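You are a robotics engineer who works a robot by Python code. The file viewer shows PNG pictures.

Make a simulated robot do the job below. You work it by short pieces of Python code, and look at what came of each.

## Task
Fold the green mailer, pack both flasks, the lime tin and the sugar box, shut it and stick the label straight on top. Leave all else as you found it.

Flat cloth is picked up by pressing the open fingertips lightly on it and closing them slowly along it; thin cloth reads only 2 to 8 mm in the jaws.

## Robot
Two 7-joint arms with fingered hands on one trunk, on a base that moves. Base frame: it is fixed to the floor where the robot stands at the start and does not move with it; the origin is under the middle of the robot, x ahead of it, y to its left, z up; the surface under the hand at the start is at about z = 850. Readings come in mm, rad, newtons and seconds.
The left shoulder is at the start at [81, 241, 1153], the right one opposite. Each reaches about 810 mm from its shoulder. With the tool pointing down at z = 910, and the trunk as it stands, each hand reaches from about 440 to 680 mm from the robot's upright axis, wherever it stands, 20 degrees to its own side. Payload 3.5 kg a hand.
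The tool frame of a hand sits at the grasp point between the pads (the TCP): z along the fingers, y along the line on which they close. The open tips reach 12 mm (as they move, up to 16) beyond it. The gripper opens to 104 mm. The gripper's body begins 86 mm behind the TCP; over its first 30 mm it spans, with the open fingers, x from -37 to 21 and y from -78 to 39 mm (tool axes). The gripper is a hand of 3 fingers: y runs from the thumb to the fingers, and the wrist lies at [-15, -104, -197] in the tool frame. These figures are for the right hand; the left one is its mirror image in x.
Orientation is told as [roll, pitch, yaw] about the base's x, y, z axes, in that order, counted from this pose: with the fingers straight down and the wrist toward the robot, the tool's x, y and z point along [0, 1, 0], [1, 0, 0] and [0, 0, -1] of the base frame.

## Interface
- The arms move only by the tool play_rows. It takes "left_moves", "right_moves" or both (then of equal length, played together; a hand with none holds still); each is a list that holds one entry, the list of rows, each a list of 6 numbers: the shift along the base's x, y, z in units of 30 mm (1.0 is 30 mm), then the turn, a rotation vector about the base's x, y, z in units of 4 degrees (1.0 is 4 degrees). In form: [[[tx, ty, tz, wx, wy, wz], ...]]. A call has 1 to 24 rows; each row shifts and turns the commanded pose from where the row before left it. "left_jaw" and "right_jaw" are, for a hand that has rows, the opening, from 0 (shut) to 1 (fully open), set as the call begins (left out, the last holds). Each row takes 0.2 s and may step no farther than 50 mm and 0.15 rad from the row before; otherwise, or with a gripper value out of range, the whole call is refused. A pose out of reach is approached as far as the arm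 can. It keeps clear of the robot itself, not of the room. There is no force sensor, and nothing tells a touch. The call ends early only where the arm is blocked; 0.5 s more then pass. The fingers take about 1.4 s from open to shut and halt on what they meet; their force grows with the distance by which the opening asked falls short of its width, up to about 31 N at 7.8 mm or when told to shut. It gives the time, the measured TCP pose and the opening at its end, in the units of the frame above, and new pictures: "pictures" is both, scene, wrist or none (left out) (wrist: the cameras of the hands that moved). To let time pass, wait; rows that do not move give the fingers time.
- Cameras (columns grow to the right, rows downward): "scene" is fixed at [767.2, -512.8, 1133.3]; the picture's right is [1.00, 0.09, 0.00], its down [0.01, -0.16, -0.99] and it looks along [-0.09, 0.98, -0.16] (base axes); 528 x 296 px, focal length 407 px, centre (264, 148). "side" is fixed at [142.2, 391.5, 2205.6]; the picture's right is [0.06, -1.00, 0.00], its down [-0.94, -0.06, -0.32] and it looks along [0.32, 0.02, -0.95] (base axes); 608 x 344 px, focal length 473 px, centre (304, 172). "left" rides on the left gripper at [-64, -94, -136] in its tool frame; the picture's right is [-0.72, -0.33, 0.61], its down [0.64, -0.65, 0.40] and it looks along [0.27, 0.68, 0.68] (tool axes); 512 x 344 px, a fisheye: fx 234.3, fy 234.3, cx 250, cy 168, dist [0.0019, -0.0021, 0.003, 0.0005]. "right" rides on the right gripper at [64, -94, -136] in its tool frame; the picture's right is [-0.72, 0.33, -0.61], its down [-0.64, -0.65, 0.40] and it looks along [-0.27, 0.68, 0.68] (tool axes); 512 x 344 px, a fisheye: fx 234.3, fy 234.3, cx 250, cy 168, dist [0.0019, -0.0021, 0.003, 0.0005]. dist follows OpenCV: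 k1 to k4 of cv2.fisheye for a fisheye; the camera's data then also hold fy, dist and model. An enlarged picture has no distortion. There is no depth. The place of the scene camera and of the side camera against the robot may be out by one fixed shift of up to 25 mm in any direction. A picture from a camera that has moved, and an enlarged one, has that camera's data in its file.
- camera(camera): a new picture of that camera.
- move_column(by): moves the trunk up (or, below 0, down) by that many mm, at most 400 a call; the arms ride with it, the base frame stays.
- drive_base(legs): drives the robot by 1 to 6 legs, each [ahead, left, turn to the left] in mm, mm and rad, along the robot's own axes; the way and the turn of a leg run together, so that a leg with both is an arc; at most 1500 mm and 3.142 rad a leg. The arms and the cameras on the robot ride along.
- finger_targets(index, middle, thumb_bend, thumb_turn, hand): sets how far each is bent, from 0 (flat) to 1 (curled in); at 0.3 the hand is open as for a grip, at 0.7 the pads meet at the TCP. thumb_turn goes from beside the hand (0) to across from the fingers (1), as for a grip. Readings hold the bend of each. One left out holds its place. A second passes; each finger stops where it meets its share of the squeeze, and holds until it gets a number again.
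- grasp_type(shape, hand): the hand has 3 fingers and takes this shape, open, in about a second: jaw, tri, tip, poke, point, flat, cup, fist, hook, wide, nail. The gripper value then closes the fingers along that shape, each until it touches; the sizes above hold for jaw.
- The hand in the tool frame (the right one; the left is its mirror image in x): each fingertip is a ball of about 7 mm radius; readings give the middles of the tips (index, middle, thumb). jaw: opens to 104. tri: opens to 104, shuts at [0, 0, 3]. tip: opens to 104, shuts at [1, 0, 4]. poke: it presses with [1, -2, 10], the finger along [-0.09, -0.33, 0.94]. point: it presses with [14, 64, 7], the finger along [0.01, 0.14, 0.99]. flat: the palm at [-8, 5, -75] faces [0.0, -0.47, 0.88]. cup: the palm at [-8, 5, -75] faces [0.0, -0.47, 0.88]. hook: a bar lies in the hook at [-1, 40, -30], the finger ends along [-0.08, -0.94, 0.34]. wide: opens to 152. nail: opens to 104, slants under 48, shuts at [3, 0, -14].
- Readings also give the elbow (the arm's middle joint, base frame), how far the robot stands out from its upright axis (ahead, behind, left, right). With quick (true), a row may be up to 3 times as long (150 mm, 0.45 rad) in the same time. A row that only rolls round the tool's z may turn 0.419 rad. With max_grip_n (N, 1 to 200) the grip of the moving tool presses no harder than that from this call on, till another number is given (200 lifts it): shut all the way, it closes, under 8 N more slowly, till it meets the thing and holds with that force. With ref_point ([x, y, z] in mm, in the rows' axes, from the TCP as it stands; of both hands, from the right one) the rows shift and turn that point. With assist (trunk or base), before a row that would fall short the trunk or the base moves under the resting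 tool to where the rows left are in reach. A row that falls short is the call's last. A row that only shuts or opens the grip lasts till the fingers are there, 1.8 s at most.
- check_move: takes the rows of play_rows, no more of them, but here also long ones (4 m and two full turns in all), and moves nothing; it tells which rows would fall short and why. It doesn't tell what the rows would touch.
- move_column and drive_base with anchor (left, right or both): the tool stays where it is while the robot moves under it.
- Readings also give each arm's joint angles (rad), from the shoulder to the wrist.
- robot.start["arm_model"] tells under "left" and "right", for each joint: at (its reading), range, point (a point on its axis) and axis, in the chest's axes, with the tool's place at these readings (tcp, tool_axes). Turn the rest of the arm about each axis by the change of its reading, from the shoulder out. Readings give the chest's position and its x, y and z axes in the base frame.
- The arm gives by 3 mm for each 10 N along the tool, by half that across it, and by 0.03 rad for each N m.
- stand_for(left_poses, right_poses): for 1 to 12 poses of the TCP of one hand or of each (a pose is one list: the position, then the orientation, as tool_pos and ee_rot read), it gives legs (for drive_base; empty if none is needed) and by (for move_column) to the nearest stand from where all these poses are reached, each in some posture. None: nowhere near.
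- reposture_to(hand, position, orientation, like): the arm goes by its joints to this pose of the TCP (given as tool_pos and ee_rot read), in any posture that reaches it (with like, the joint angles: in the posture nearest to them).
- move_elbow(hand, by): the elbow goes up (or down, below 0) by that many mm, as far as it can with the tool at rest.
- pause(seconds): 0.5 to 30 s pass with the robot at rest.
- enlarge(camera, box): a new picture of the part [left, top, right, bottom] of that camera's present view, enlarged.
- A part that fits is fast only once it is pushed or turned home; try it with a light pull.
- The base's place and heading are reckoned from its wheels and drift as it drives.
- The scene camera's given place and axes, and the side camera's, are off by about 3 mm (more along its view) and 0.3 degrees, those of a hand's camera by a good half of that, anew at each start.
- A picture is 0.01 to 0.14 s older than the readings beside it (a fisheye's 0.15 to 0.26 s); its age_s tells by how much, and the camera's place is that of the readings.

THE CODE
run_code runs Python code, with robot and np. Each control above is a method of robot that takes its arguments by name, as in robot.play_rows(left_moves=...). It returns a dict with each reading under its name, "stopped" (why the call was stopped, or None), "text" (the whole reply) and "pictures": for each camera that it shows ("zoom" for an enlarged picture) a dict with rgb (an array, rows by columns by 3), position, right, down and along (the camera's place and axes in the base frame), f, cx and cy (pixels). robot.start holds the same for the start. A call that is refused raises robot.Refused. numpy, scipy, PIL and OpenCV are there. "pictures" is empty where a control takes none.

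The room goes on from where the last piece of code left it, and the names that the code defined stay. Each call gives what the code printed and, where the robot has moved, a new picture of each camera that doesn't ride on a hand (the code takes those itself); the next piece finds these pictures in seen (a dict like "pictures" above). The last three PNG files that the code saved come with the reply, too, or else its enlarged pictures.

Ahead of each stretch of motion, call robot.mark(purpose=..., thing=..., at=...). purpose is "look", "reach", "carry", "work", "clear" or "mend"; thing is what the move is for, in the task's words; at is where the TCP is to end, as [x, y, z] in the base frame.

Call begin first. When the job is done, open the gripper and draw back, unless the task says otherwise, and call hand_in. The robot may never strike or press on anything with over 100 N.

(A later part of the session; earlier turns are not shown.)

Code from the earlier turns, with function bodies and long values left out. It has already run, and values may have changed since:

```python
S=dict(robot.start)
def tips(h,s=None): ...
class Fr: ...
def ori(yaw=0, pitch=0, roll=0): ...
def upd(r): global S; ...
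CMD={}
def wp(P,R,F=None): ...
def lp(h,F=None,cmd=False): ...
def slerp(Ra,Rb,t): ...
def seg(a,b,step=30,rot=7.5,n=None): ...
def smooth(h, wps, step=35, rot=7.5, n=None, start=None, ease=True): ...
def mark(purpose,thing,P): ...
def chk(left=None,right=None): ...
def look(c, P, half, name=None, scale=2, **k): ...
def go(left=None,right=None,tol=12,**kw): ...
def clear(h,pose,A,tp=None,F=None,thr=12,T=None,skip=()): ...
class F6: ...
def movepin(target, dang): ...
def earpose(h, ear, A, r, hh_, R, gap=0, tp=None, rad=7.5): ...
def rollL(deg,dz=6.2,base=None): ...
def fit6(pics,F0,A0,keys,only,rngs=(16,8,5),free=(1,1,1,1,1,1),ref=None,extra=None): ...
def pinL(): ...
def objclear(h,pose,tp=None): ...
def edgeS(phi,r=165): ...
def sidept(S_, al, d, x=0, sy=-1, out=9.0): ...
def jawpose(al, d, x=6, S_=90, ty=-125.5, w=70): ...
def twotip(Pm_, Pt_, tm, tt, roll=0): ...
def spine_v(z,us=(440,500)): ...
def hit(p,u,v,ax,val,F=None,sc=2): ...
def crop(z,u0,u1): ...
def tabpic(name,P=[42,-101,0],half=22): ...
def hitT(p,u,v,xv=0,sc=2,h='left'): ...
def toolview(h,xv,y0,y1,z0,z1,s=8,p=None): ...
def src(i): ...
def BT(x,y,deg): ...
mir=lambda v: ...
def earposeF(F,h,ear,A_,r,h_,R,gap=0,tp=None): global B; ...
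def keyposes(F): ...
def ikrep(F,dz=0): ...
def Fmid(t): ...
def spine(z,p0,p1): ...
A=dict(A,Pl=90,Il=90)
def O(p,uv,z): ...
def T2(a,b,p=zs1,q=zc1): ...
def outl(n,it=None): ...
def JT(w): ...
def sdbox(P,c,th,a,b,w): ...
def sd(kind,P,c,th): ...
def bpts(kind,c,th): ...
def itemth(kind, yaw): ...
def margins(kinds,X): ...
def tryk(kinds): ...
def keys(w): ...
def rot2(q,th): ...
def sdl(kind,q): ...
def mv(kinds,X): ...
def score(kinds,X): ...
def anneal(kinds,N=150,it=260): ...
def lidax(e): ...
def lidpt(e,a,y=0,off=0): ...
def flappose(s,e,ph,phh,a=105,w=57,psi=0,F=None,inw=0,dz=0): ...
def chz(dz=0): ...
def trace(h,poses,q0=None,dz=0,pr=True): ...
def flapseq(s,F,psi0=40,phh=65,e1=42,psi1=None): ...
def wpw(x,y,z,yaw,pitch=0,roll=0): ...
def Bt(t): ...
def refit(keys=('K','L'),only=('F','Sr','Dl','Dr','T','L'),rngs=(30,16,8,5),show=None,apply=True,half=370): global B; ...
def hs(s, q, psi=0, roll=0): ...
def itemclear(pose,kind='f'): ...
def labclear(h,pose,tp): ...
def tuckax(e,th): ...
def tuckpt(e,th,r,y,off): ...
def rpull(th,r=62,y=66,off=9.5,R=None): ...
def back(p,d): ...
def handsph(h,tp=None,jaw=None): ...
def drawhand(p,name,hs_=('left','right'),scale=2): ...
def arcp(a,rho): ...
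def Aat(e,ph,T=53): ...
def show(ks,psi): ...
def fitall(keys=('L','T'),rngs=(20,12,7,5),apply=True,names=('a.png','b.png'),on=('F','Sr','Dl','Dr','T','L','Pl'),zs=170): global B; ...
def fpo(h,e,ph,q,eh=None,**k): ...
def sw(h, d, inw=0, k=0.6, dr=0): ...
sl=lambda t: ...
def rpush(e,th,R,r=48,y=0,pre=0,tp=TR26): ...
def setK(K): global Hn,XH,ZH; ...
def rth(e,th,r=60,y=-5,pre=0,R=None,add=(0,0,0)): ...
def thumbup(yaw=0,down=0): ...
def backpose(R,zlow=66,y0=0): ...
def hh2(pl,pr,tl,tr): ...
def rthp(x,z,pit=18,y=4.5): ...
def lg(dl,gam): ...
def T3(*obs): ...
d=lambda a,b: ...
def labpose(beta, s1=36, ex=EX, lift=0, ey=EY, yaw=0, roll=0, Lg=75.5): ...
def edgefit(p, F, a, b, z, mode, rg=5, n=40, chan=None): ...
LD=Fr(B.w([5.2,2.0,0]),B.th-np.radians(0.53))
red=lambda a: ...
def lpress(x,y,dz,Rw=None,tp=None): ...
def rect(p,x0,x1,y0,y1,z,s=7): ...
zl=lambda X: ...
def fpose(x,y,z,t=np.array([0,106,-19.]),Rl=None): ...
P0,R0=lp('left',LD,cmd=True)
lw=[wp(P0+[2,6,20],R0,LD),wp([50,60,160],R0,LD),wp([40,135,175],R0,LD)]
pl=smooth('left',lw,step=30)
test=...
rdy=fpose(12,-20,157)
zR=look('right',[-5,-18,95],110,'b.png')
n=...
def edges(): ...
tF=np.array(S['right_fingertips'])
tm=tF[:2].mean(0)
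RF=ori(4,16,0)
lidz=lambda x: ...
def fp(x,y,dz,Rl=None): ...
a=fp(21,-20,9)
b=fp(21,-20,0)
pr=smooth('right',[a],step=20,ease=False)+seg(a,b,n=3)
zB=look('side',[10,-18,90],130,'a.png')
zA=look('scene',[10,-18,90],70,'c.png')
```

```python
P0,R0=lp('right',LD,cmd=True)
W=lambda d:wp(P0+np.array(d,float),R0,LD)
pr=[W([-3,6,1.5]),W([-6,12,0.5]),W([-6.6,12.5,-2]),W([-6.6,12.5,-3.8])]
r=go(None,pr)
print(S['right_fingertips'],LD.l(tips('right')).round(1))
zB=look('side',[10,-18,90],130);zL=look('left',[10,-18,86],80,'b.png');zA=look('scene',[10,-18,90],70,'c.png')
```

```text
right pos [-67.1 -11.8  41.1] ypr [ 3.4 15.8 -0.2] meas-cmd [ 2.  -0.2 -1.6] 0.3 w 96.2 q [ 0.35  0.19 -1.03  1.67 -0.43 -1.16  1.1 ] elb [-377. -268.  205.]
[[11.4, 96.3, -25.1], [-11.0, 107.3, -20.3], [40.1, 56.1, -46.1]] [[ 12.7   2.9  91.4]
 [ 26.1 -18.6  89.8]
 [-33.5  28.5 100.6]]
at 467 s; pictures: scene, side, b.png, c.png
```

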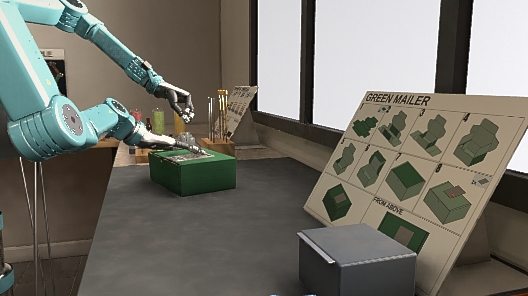

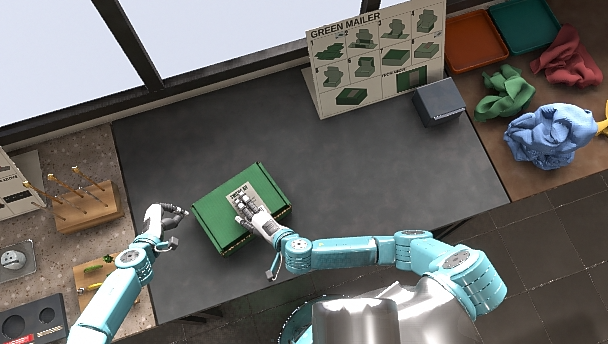

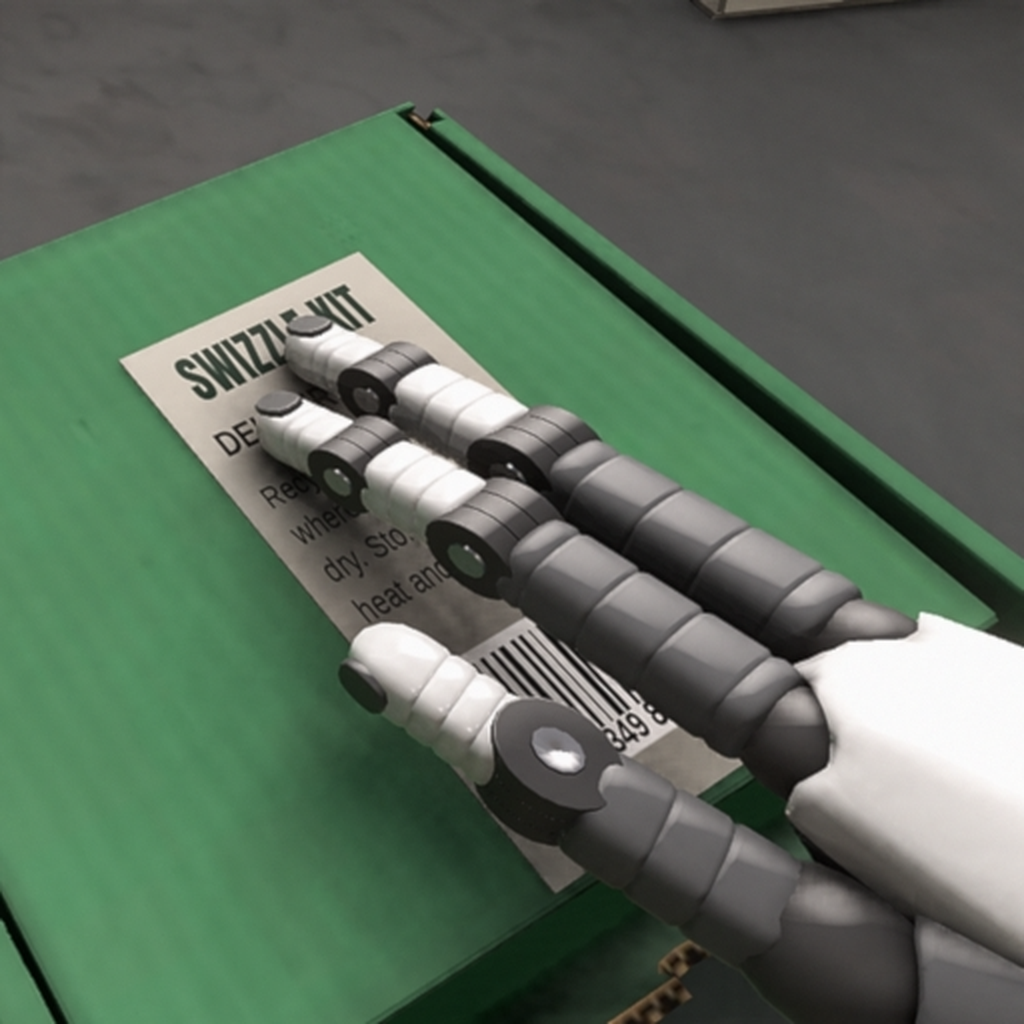

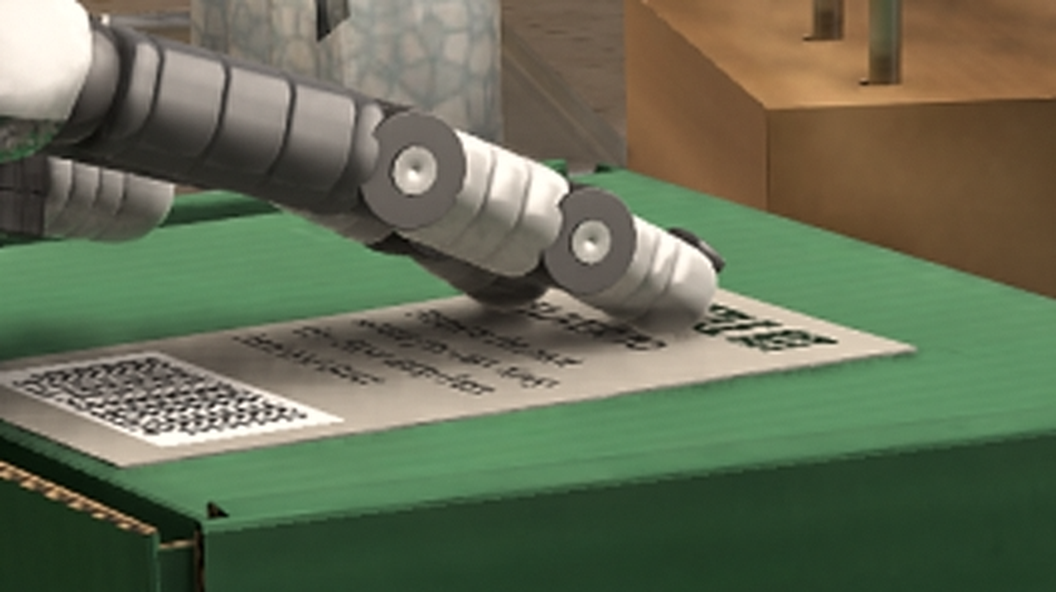

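```python
P0,R0=lp('right',LD,cmd=True)
r=go(None,seg(CMD['right'],W([15.5,0,0.4]),n=4))
print(S['right_fingertips'],LD.l(tips('right')).round(1))
zB=look('side',[10,-18,90],130,'a.png');zL=look('left',[10,-18,86],80,'b.png');zA=look('scene',[10,-18,90],70,'c.png');edges()
```

```text
right pos [-52.8 -10.2  42.9] ypr [ 3.4 15.9 -0.2] meas-cmd [ 0.9  1.5 -0.2] 0.2 w 96.2 q [ 0.38  0.18 -1.02  1.62 -0.41 -1.13  1.09] elb [-366. -262.  209.]
[[11.4, 96.3, -25.1], [-10.1, 106.4, -20.5], [40.1, 56.1, -46.1]] [[ 26.9   4.6  93.3]
 [ 39.4 -16.1  91.7]
 [-19.3  30.3 102.5]]
lid back (-0.01, array([78.6,  0. ]), 0.07) lid right (-0.1, array([   0. , -107.2]), 0.06) front (0.17, array([-73.2,  70. ]), 0.07)
at 468 s; pictures: scene, side, a.png, b.png, c.png
```

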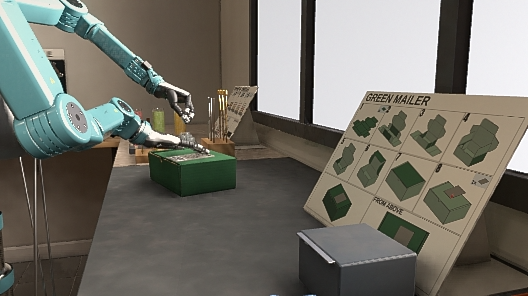

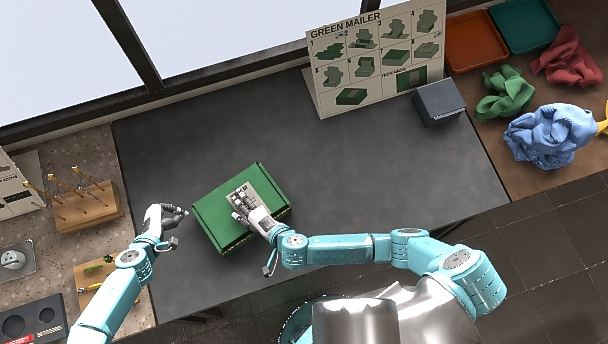

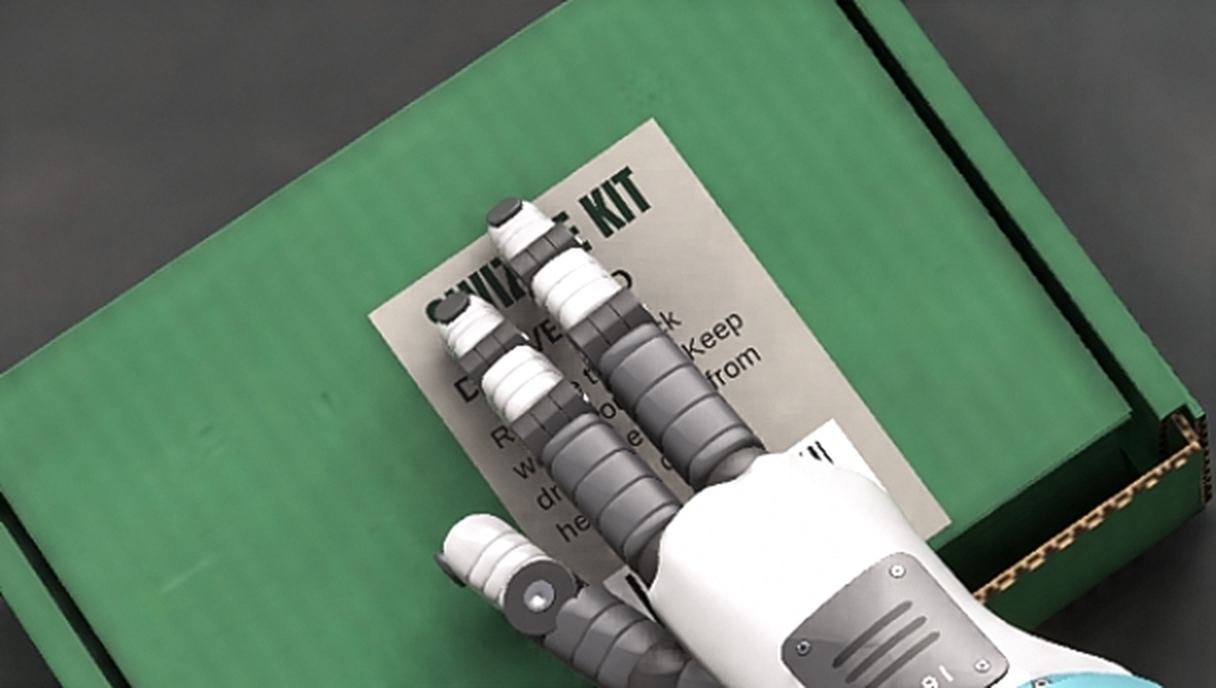

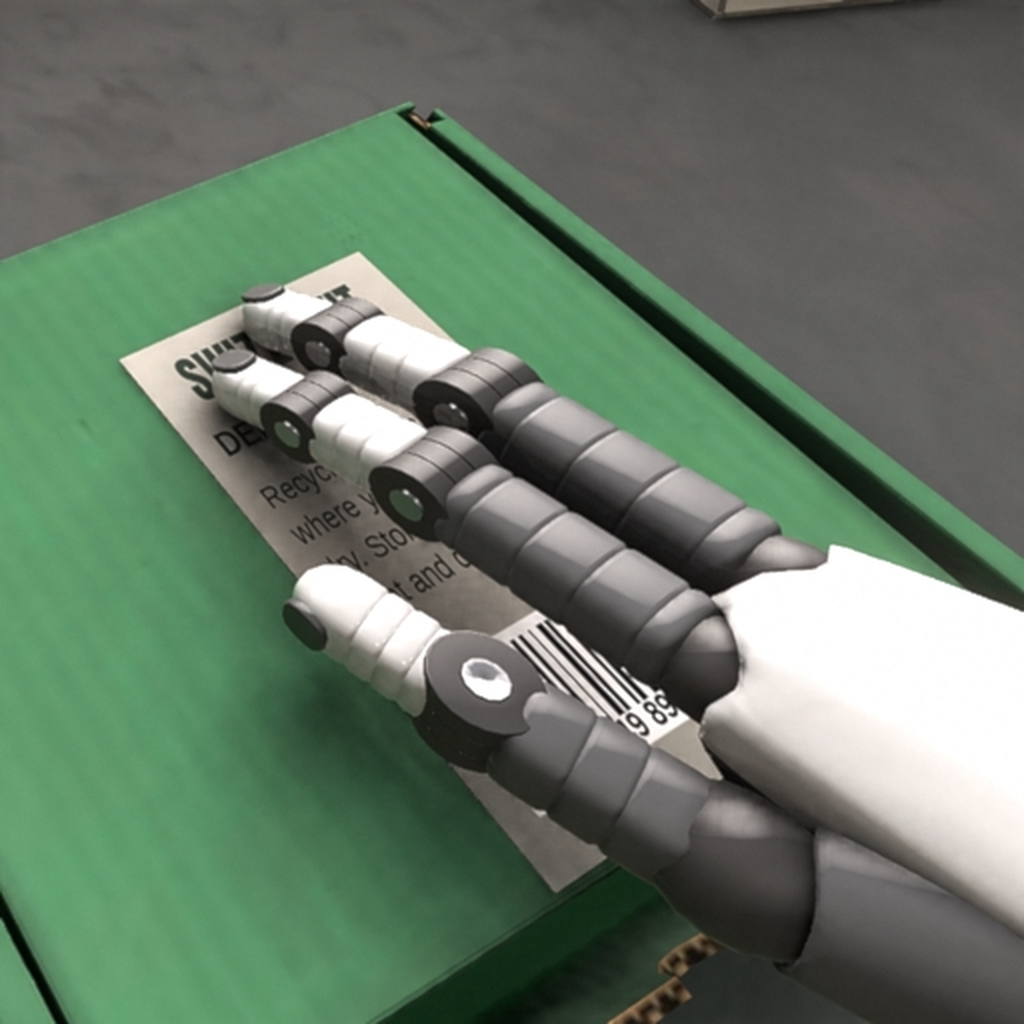

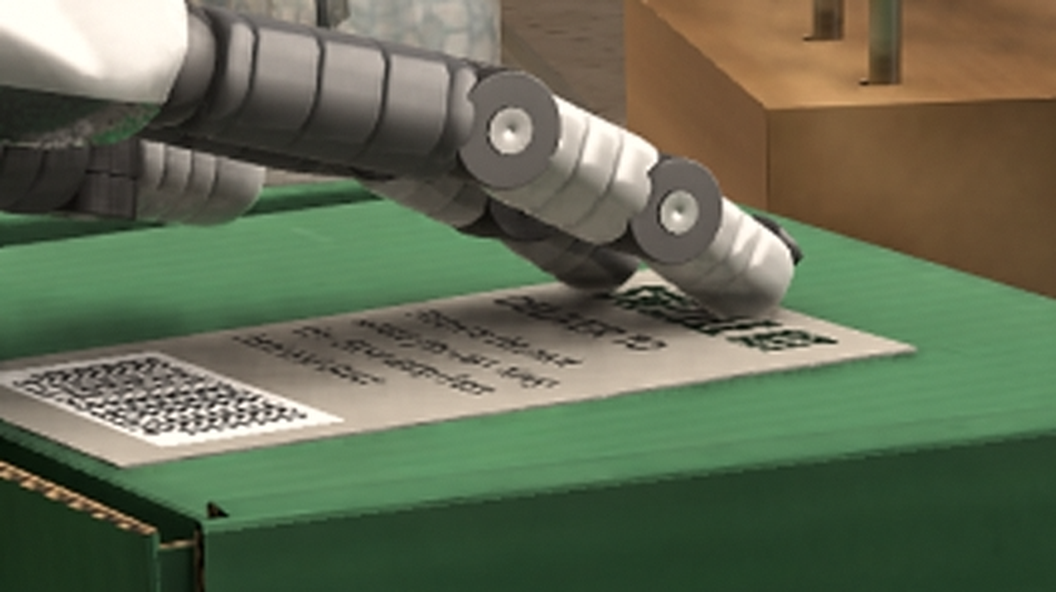

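```python
tF=np.array([[11.4,96.3,-25.1],[-10.5,105.8,-19.8],[40.1,56.1,-46.1]]);tm=tF[:2].mean(0)
lidz=lambda x:80+(x+70)*4.1/114
for pit in(16,12,8,4):
    for ro in(-6,-9,-12):
        d=(tF-tm)@ori(2,pit,ro).T;print(pit,ro,d.round(1).tolist(),round(d[0,2]-d[1,2]-(d[0,0]-d[1,0])*0.036,1))
# thumb joint from the pictures
zB=look('side',[-20,10,100],130,'a.png');zA=look('scene',[-60,0,110],110,'c.png')
```

```text
16 -6 [[-5.7, 10.8, 0.1], [5.7, -10.8, -0.1], [-51.1, 38.8, 6.1]] 0.6
16 -9 [[-5.7, 10.8, -0.5], [5.7, -10.8, 0.5], [-51.1, 39.0, 4.0]] -0.6
16 -12 [[-5.7, 10.8, -1.1], [5.7, -10.8, 1.1], [-51.1, 39.2, 1.9]] -1.7
12 -6 [[-5.6, 10.9, 0.5], [5.6, -10.9, -0.5], [-50.3, 39.1, 9.6]] 1.3
12 -9 [[-5.6, 10.9, -0.1], [5.6, -10.9, 0.1], [-50.3, 39.6, 7.4]] 0.1
12 -12 [[-5.6, 10.9, -0.7], [5.6, -10.9, 0.7], [-50.3, 39.9, 5.2]] -1.0
8 -6 [[-5.5, 10.9, 0.8], [5.5, -10.9, -0.8], [-49.2, 39.5, 12.9]] 2.0
8 -9 [[-5.5, 10.9, 0.2], [5.5, -10.9, -0.2], [-49.2, 40.2, 10.8]] 0.8
8 -12 [[-5.5, 10.9, -0.4], [5.5, -10.9, 0.4], [-49.3, 40.7, 8.5]] -0.3
4 -6 [[-5.3, 11.0, 1.2], [5.3, -11.0, -1.2], [-47.9, 39.9, 16.2]] 2.7
4 -9 [[-5.3, 11.0, 0.6], [5.3, -11.0, -0.6], [-47.9, 40.7, 14.0]] 1.5
4 -12 [[-5.3, 11.0, -0.0], [5.3, -11.0, 0.0], [-48.0, 41.4, 11.8]] 0.4
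at 468 s; pictures: a.png, c.png
```

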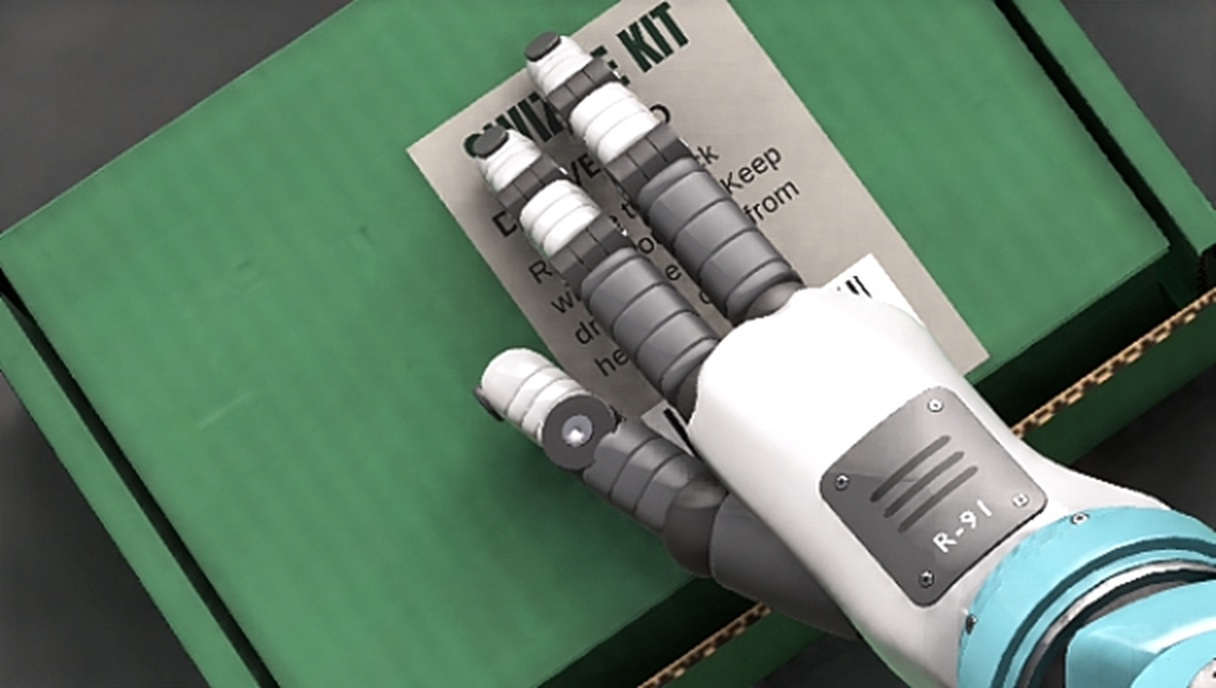

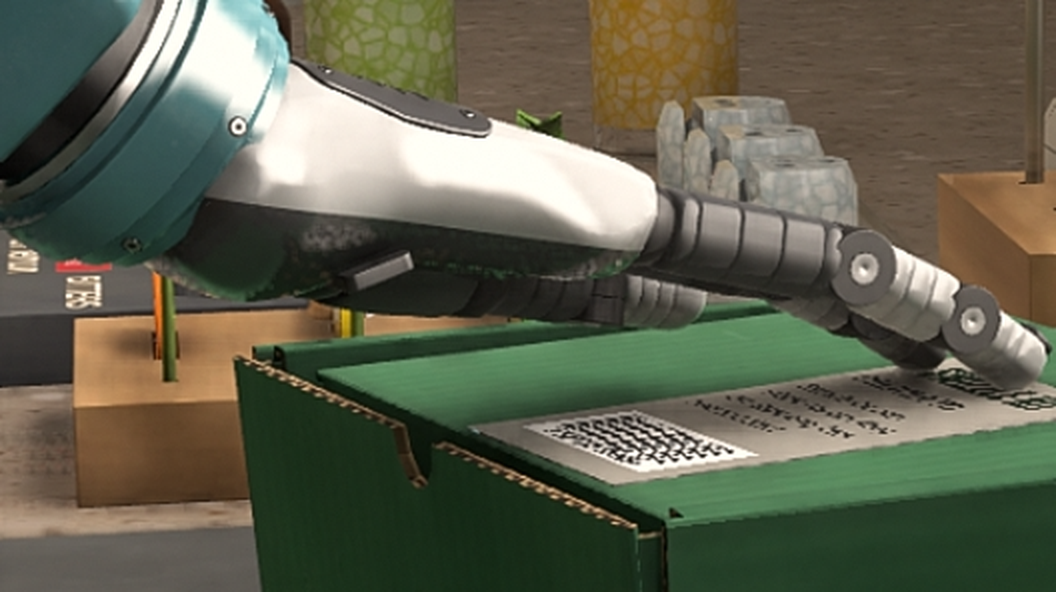

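```python
RF=ori(2,3,-12.5)
a=fp(24.5,-6,7);b=fp(24.5,-6,-9)
pr=smooth('right',[fp(30,-6,8,slerp(lp('right',LD,cmd=True)[1],RF,0.35)),a],step=8,rot=6,ease=False)+seg(a,b,n=3)+[b]
for w in pr: print(LD.l(w[0]+tF@w[1].T).round(1).tolist())
mark('work','label',b[0])
r=go(None,pr,max_grip_n=200)
print(S['right_fingertips'],LD.l(tips('right')).round(1))
zB=look('side',[0,-18,90],150,'a.png');zL=look('left',[-5,-18,86],100,'b.png');zA=look('scene',[-15,-18,90],110,'c.png');edges()
```

```text
[[25.7, 4.0, 96.7], [37.5, -17.3, 94.5], [-20.1, 30.2, 106.4]]
[[24.7, 4.6, 99.1], [36.2, -16.9, 97.3], [-20.5, 31.6, 109.3]]
[[23.7, 5.2, 99.5], [34.9, -16.5, 98.3], [-20.7, 33.3, 110.5]]
[[21.9, 5.4, 98.8], [32.8, -16.5, 98.2], [-21.5, 34.8, 110.5]]
[[19.2, 5.0, 97.7], [29.8, -17.0, 97.7], [-23.1, 35.7, 109.9]]
[[19.2, 5.0, 92.3], [29.8, -17.0, 92.4], [-23.1, 35.7, 104.5]]
[[19.2, 5.0, 87.0], [29.8, -17.0, 87.1], [-23.1, 35.7, 99.2]]
[[19.2, 5.0, 81.7], [29.8, -17.0, 81.7], [-23.1, 35.7, 93.9]]
[[19.2, 5.0, 81.7], [29.8, -17.0, 81.7], [-23.1, 35.7, 93.9]]
right pos [-69.2 -13.   57. ] ypr [  1.2   4.4 -12.3] meas-cmd [0.6 0.2 2.3] 1.4 w 0.0 q [ 0.49  0.04 -1.03  1.57 -0.3  -1.5   0.9 ] elb [-338. -223.  222.]
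[[10.8, 98.4, -27.1], [-12.2, 107.8, -21.9], [40.1, 56.1, -46.1]] [[ 21.1   5.2  88.5]
 [ 31.6 -17.9  89. ]
 [-23.5  35.8  97.5]]
lid back (0.04, array([79.,  0.]), 0.07) lid right (-0.1, array([   0. , -107.2]), 0.06) front (0.12, array([-72.8,  70. ]), 0.07)
at 471 s; pictures: scene, side, a.png, b.png, c.png
```

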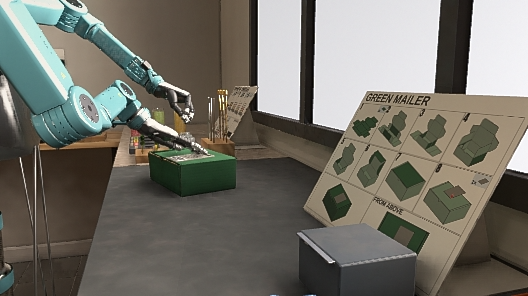

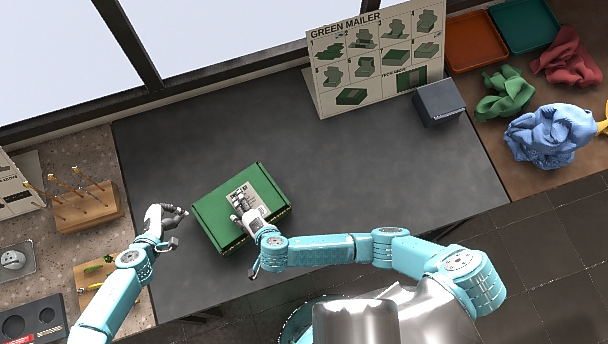

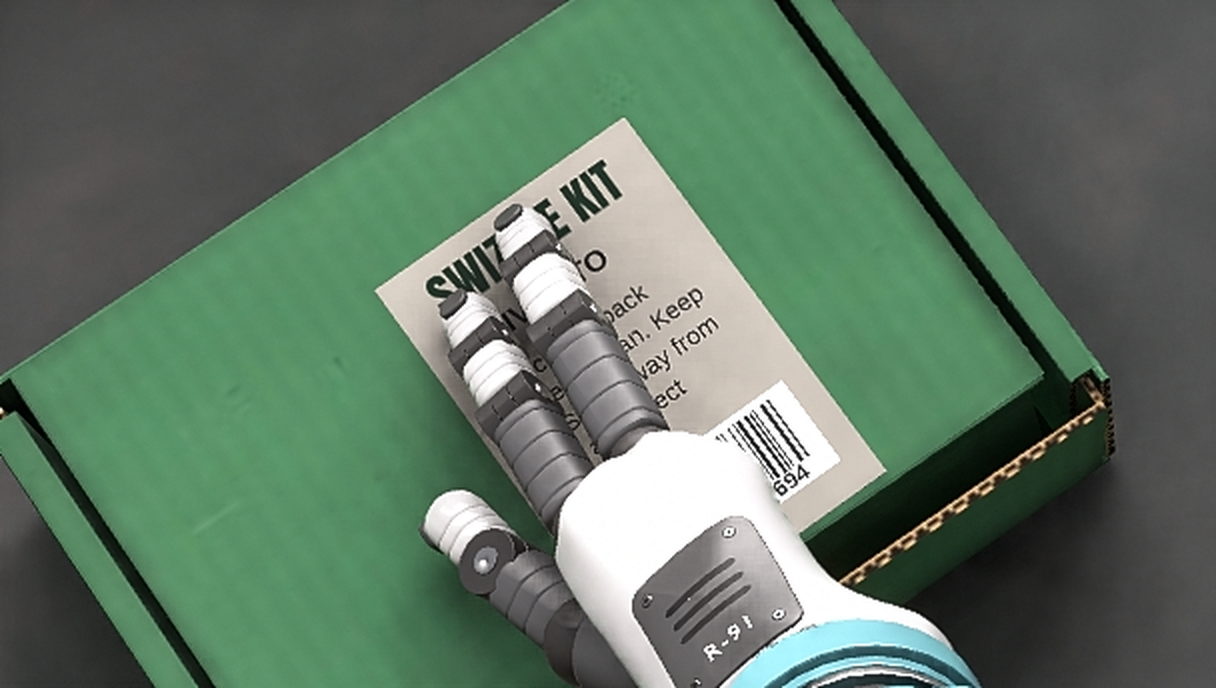

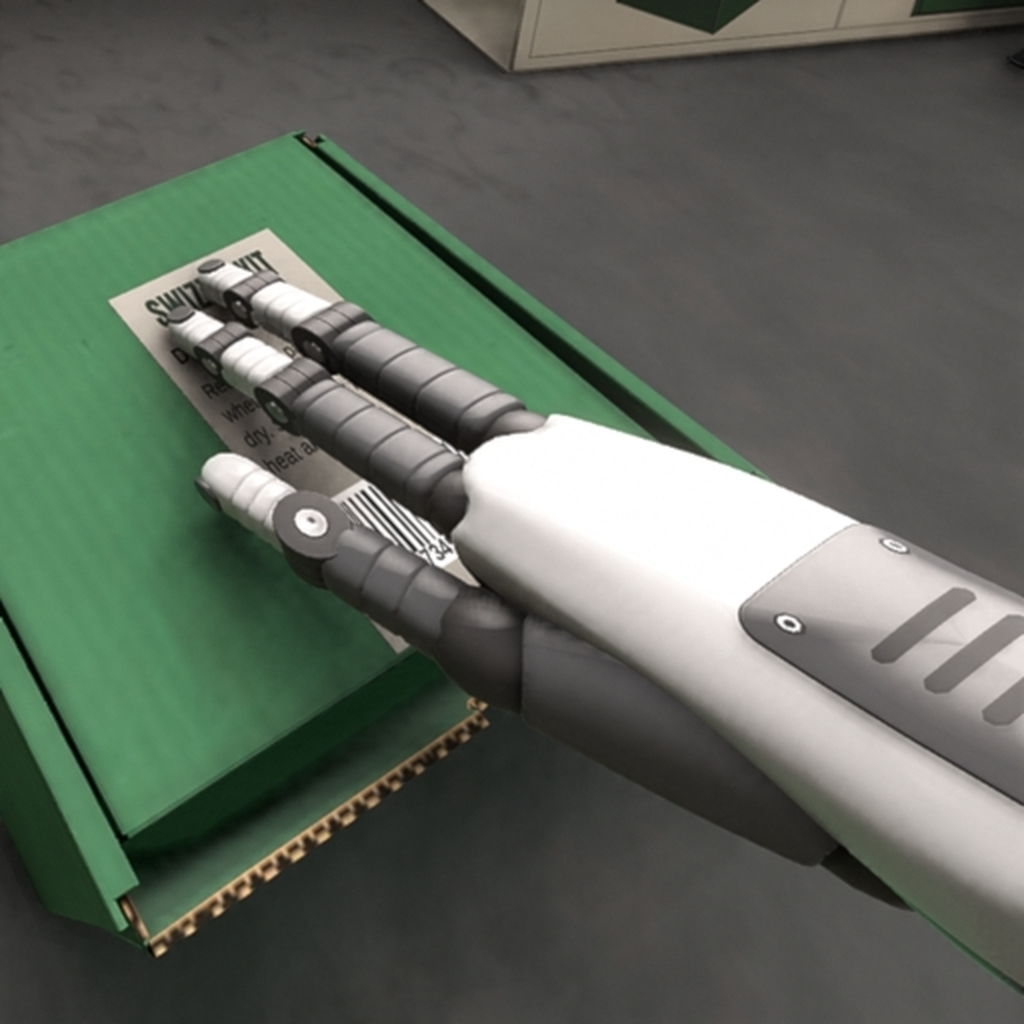

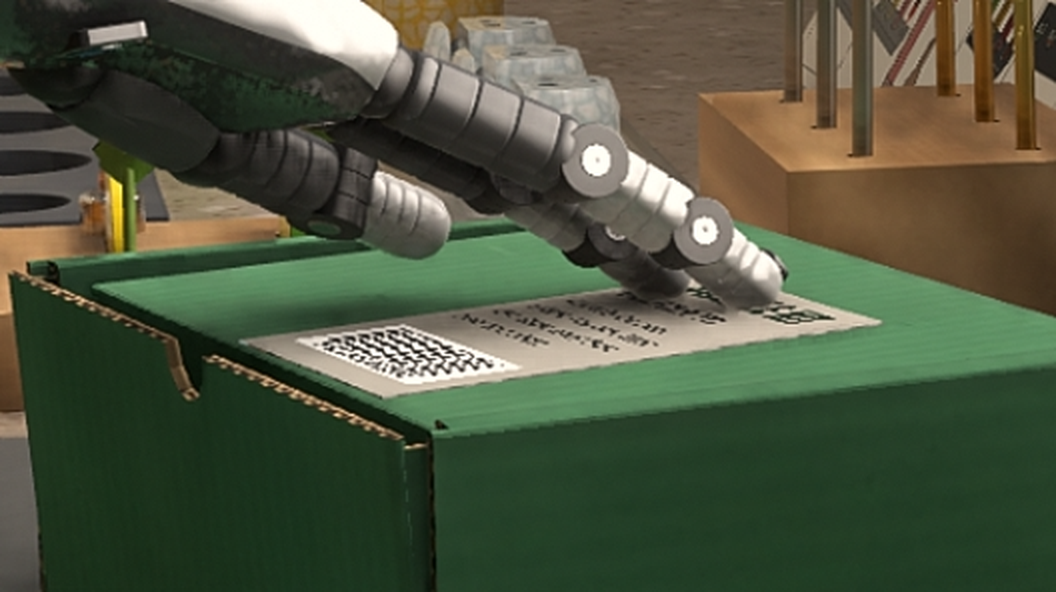

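```python
def hop(p0,p1,d0=-9,d1=-10.5,up=7):
    (x0,y0),(x1,y1)=p0,p1
    m=lambda t:(x0+(x1-x0)*t,y0+(y1-y0)*t)
    return [fp(*m(0),0),fp(*m(0.2),up),fp(*m(0.8),up+1),fp(*m(1),2),fp(*m(1),-5),fp(*m(1),d1),fp(*m(1),d1)]
pts=[(24.5,-6),(24,-34.5),(-14,-35),(-14,-6.5)]
pr=sum([hop(a,b) for a,b in zip(pts[:-1],pts[1:])],[])
mark('work','label',pr[-1][0])
r=go(None,pr)
print(S['right_fingertips'],LD.l(tips('right')).round(1))
zB=look('side',[0,-18,90],150,'a.png');zL=look('left',[-15,-18,86],110,'b.png');zA=look('scene',[-15,-18,90],110,'c.png');edges()
```

```text
right pos [-107.4  -11.3   55. ] ypr [  0.8   4.6 -12.1] meas-cmd [1.  2.1 3.1] 1.7 w 0.0 q [ 0.41  0.08 -1.08  1.69 -0.36 -1.57  0.93] elb [-359. -235.  209.]
[[9.8, 99.0, -26.8], [-12.2, 107.8, -21.9], [40.1, 56.1, -46.1]] [[-16.4   4.8  86.9]
 [ -6.7 -17.4  87.4]
 [-61.5  36.7  95.9]]
lid back (0.01, array([79.9,  0. ]), 0.07) lid right (-0.13, array([   0. , -107.2]), 0.06) front (0.22, array([-72.,  70.]), 0.08)
at 475 s; pictures: scene, side, a.png, b.png, c.png
```

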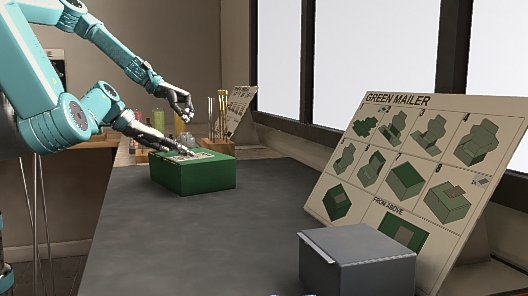

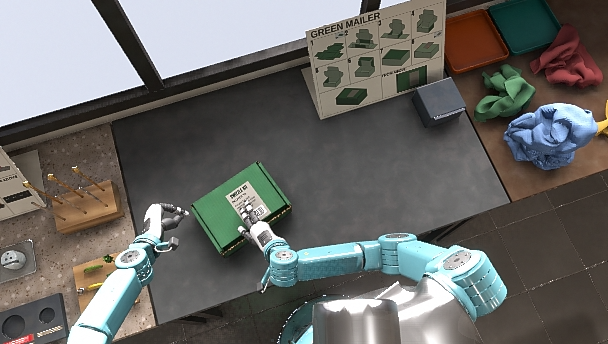

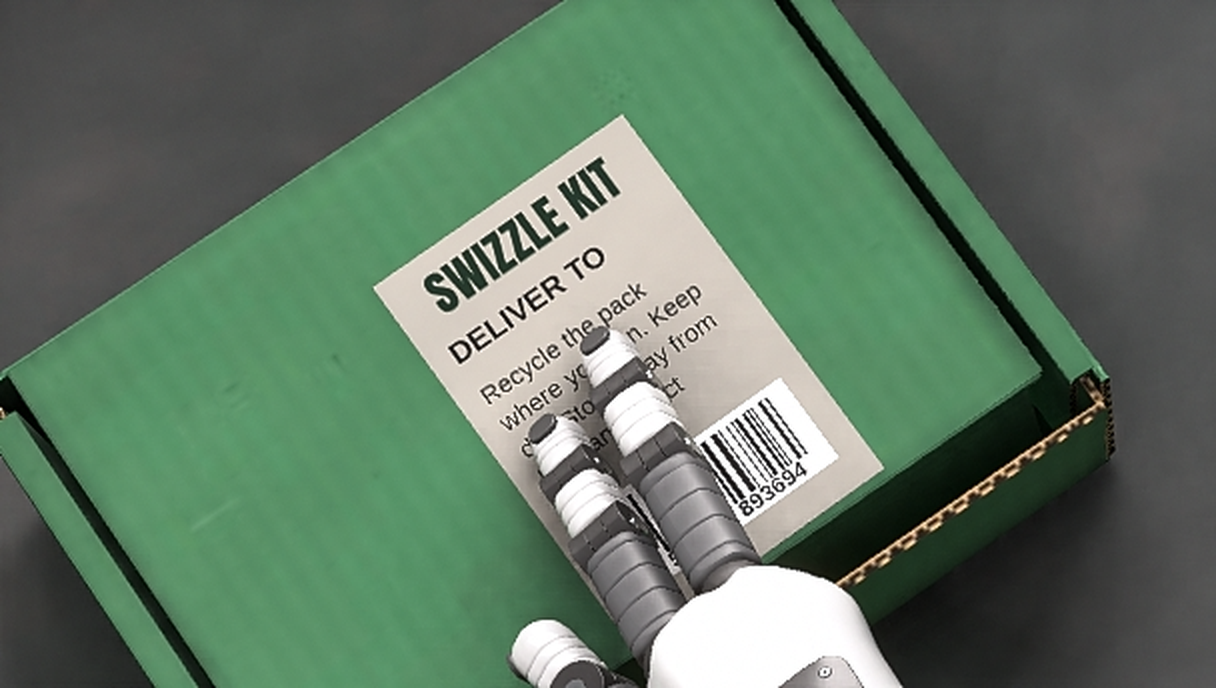

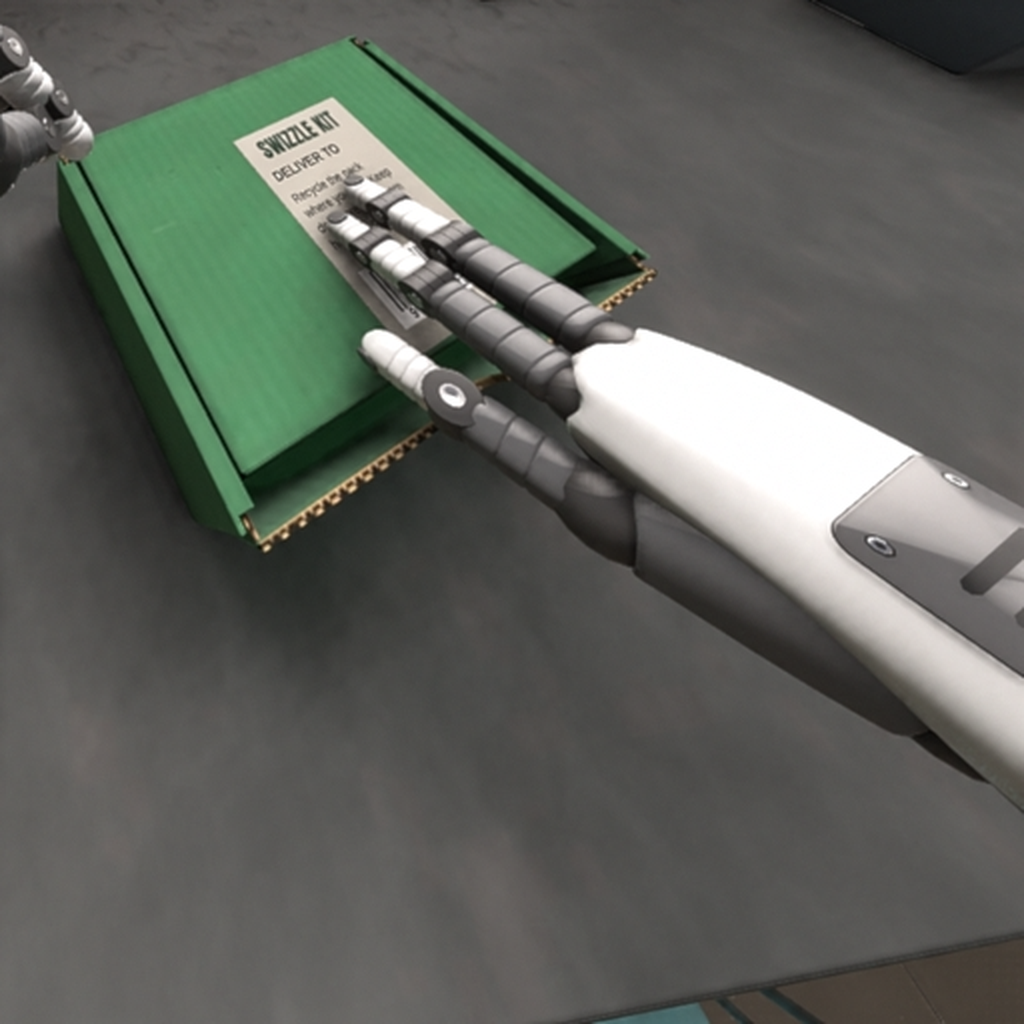

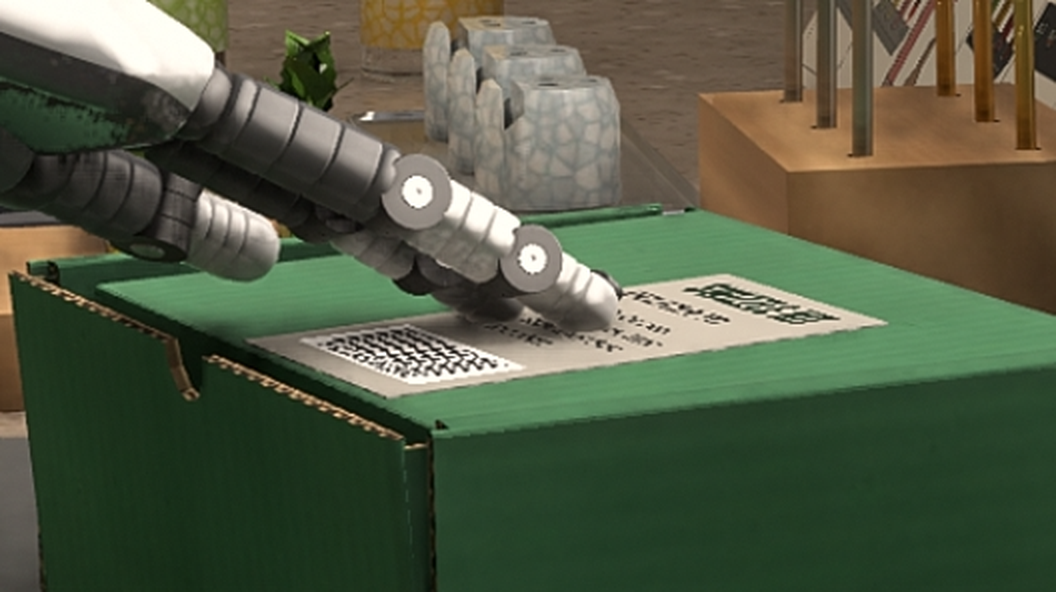

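```python
RF0=RF;RF=ori(2,-1,-14.5)
Rm=slerp(RF0,RF,0.5)
pr=[fp(-14,-6.5,0,RF0),fp(-20,-6.5,7,Rm),fp(-39,-6.5,8),fp(-46,-6.5,2),fp(-47.5,-6.5,-5),fp(-50.5,-6.5,-10),fp(-51,-6.5,-10),
    fp(-48.5,-6.5,0),fp(-47,-12,7),fp(-46,-30,8),fp(-46,-35.5,2),fp(-47.5,-35.5,-5),fp(-51,-35.5,-10),fp(-54,-35,-10),fp(-56,-35,-9.5)]
mark('work','label',pr[-1][0])
r=go(None,pr)
print(S['right_fingertips'],LD.l(tips('right')).round(1))
zB=look('side',[0,0,84],230,'a.png');zL=look('left',[-25,0,86],100,'b.png');zA=look('scene',[-15,-18,70],140,'c.png');edges()
```

```text
right pos [-148.6  -39.6   61.6] ypr [  1.1   0.3 -14. ] meas-cmd [3.8 1.1 3.2] 1.3 w 0.0 q [ 0.35  0.14 -1.08  1.86 -0.34 -1.7   0.89] elb [-378. -251.  201.]
[[10.5, 99.3, -27.1], [-11.5, 108.0, -23.1], [40.1, 56.1, -46.1]] [[-54.7 -23.4  85.8]
 [-45.4 -45.4  87.3]
 [-98.9   8.6  96.9]]
lid back (0.01, array([79.9,  0. ]), 0.06) lid right (-0.12, array([   0. , -107.2]), 0.06) front (0.16, array([-72.,  70.]), 0.08)
at 479 s; pictures: scene, side, a.png, b.png, c.png
```

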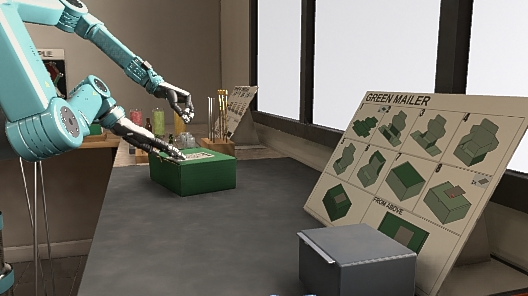

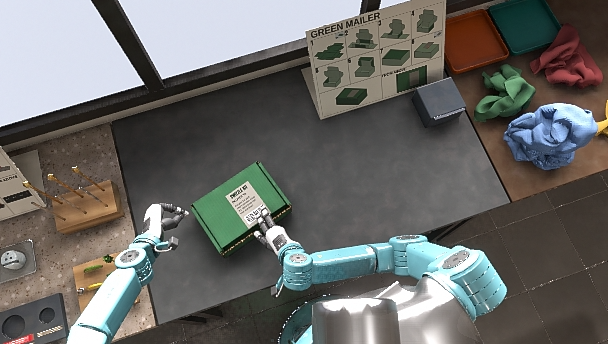

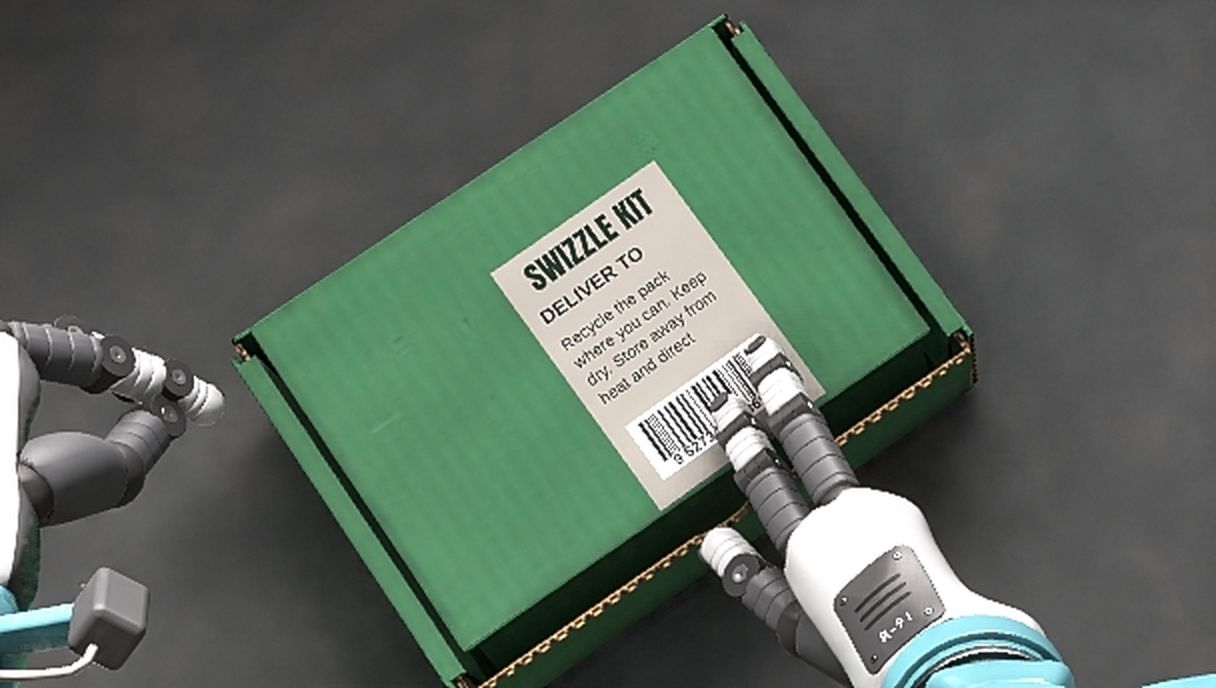

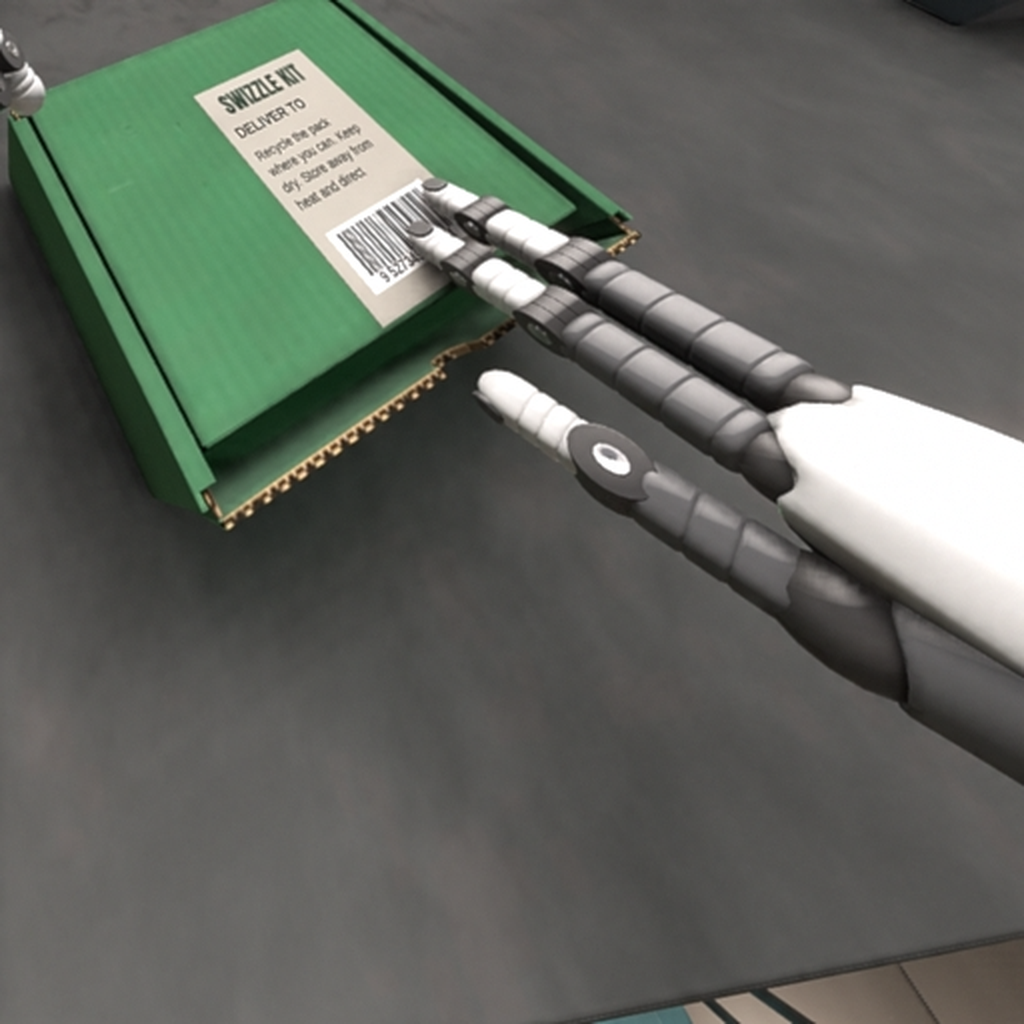

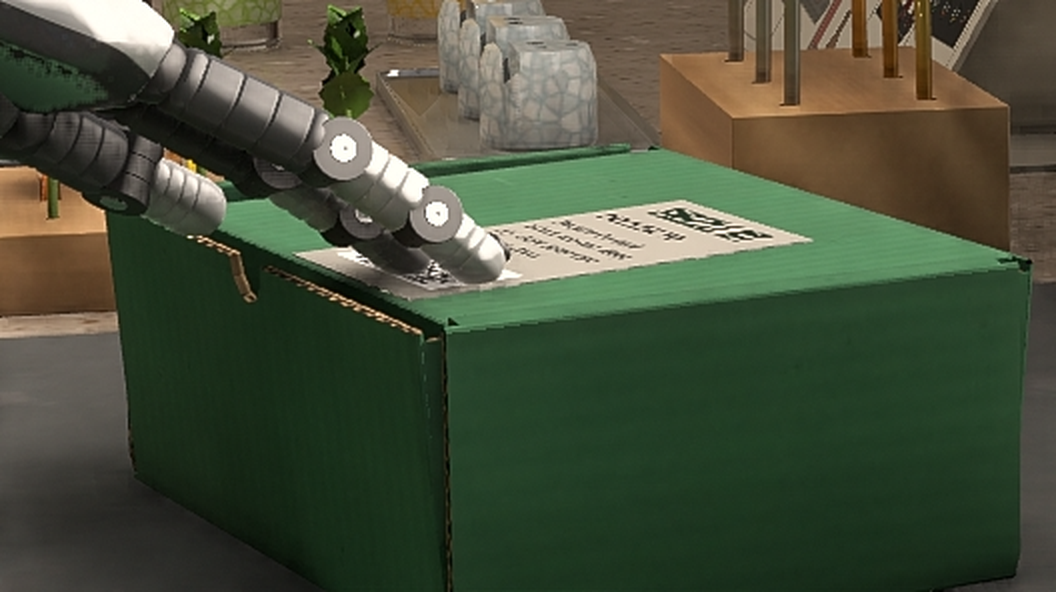

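```python
zA=look('scene',[0,-118,42],110,'c.png');zB=look('side',[-85,-90,60],70,'a.png');zB3=look('side',[80,-100,80],60,'b.png')
print(A)
```

```text
{'F': 85, 'K': 88.5, 'L': 91.8, 'T': 88, 'Fl': 90, 'Fr': 90, 'Kr': 90, 'Sr': 90, 'Pr': 90, 'Ir': 90, 'Kl': 90, 'Sl': 90, 'Pl': 90, 'Il': 90, 'Dl': 89, 'Dr': 89}
at 479 s; pictures: c.png, a.png, b.png
```

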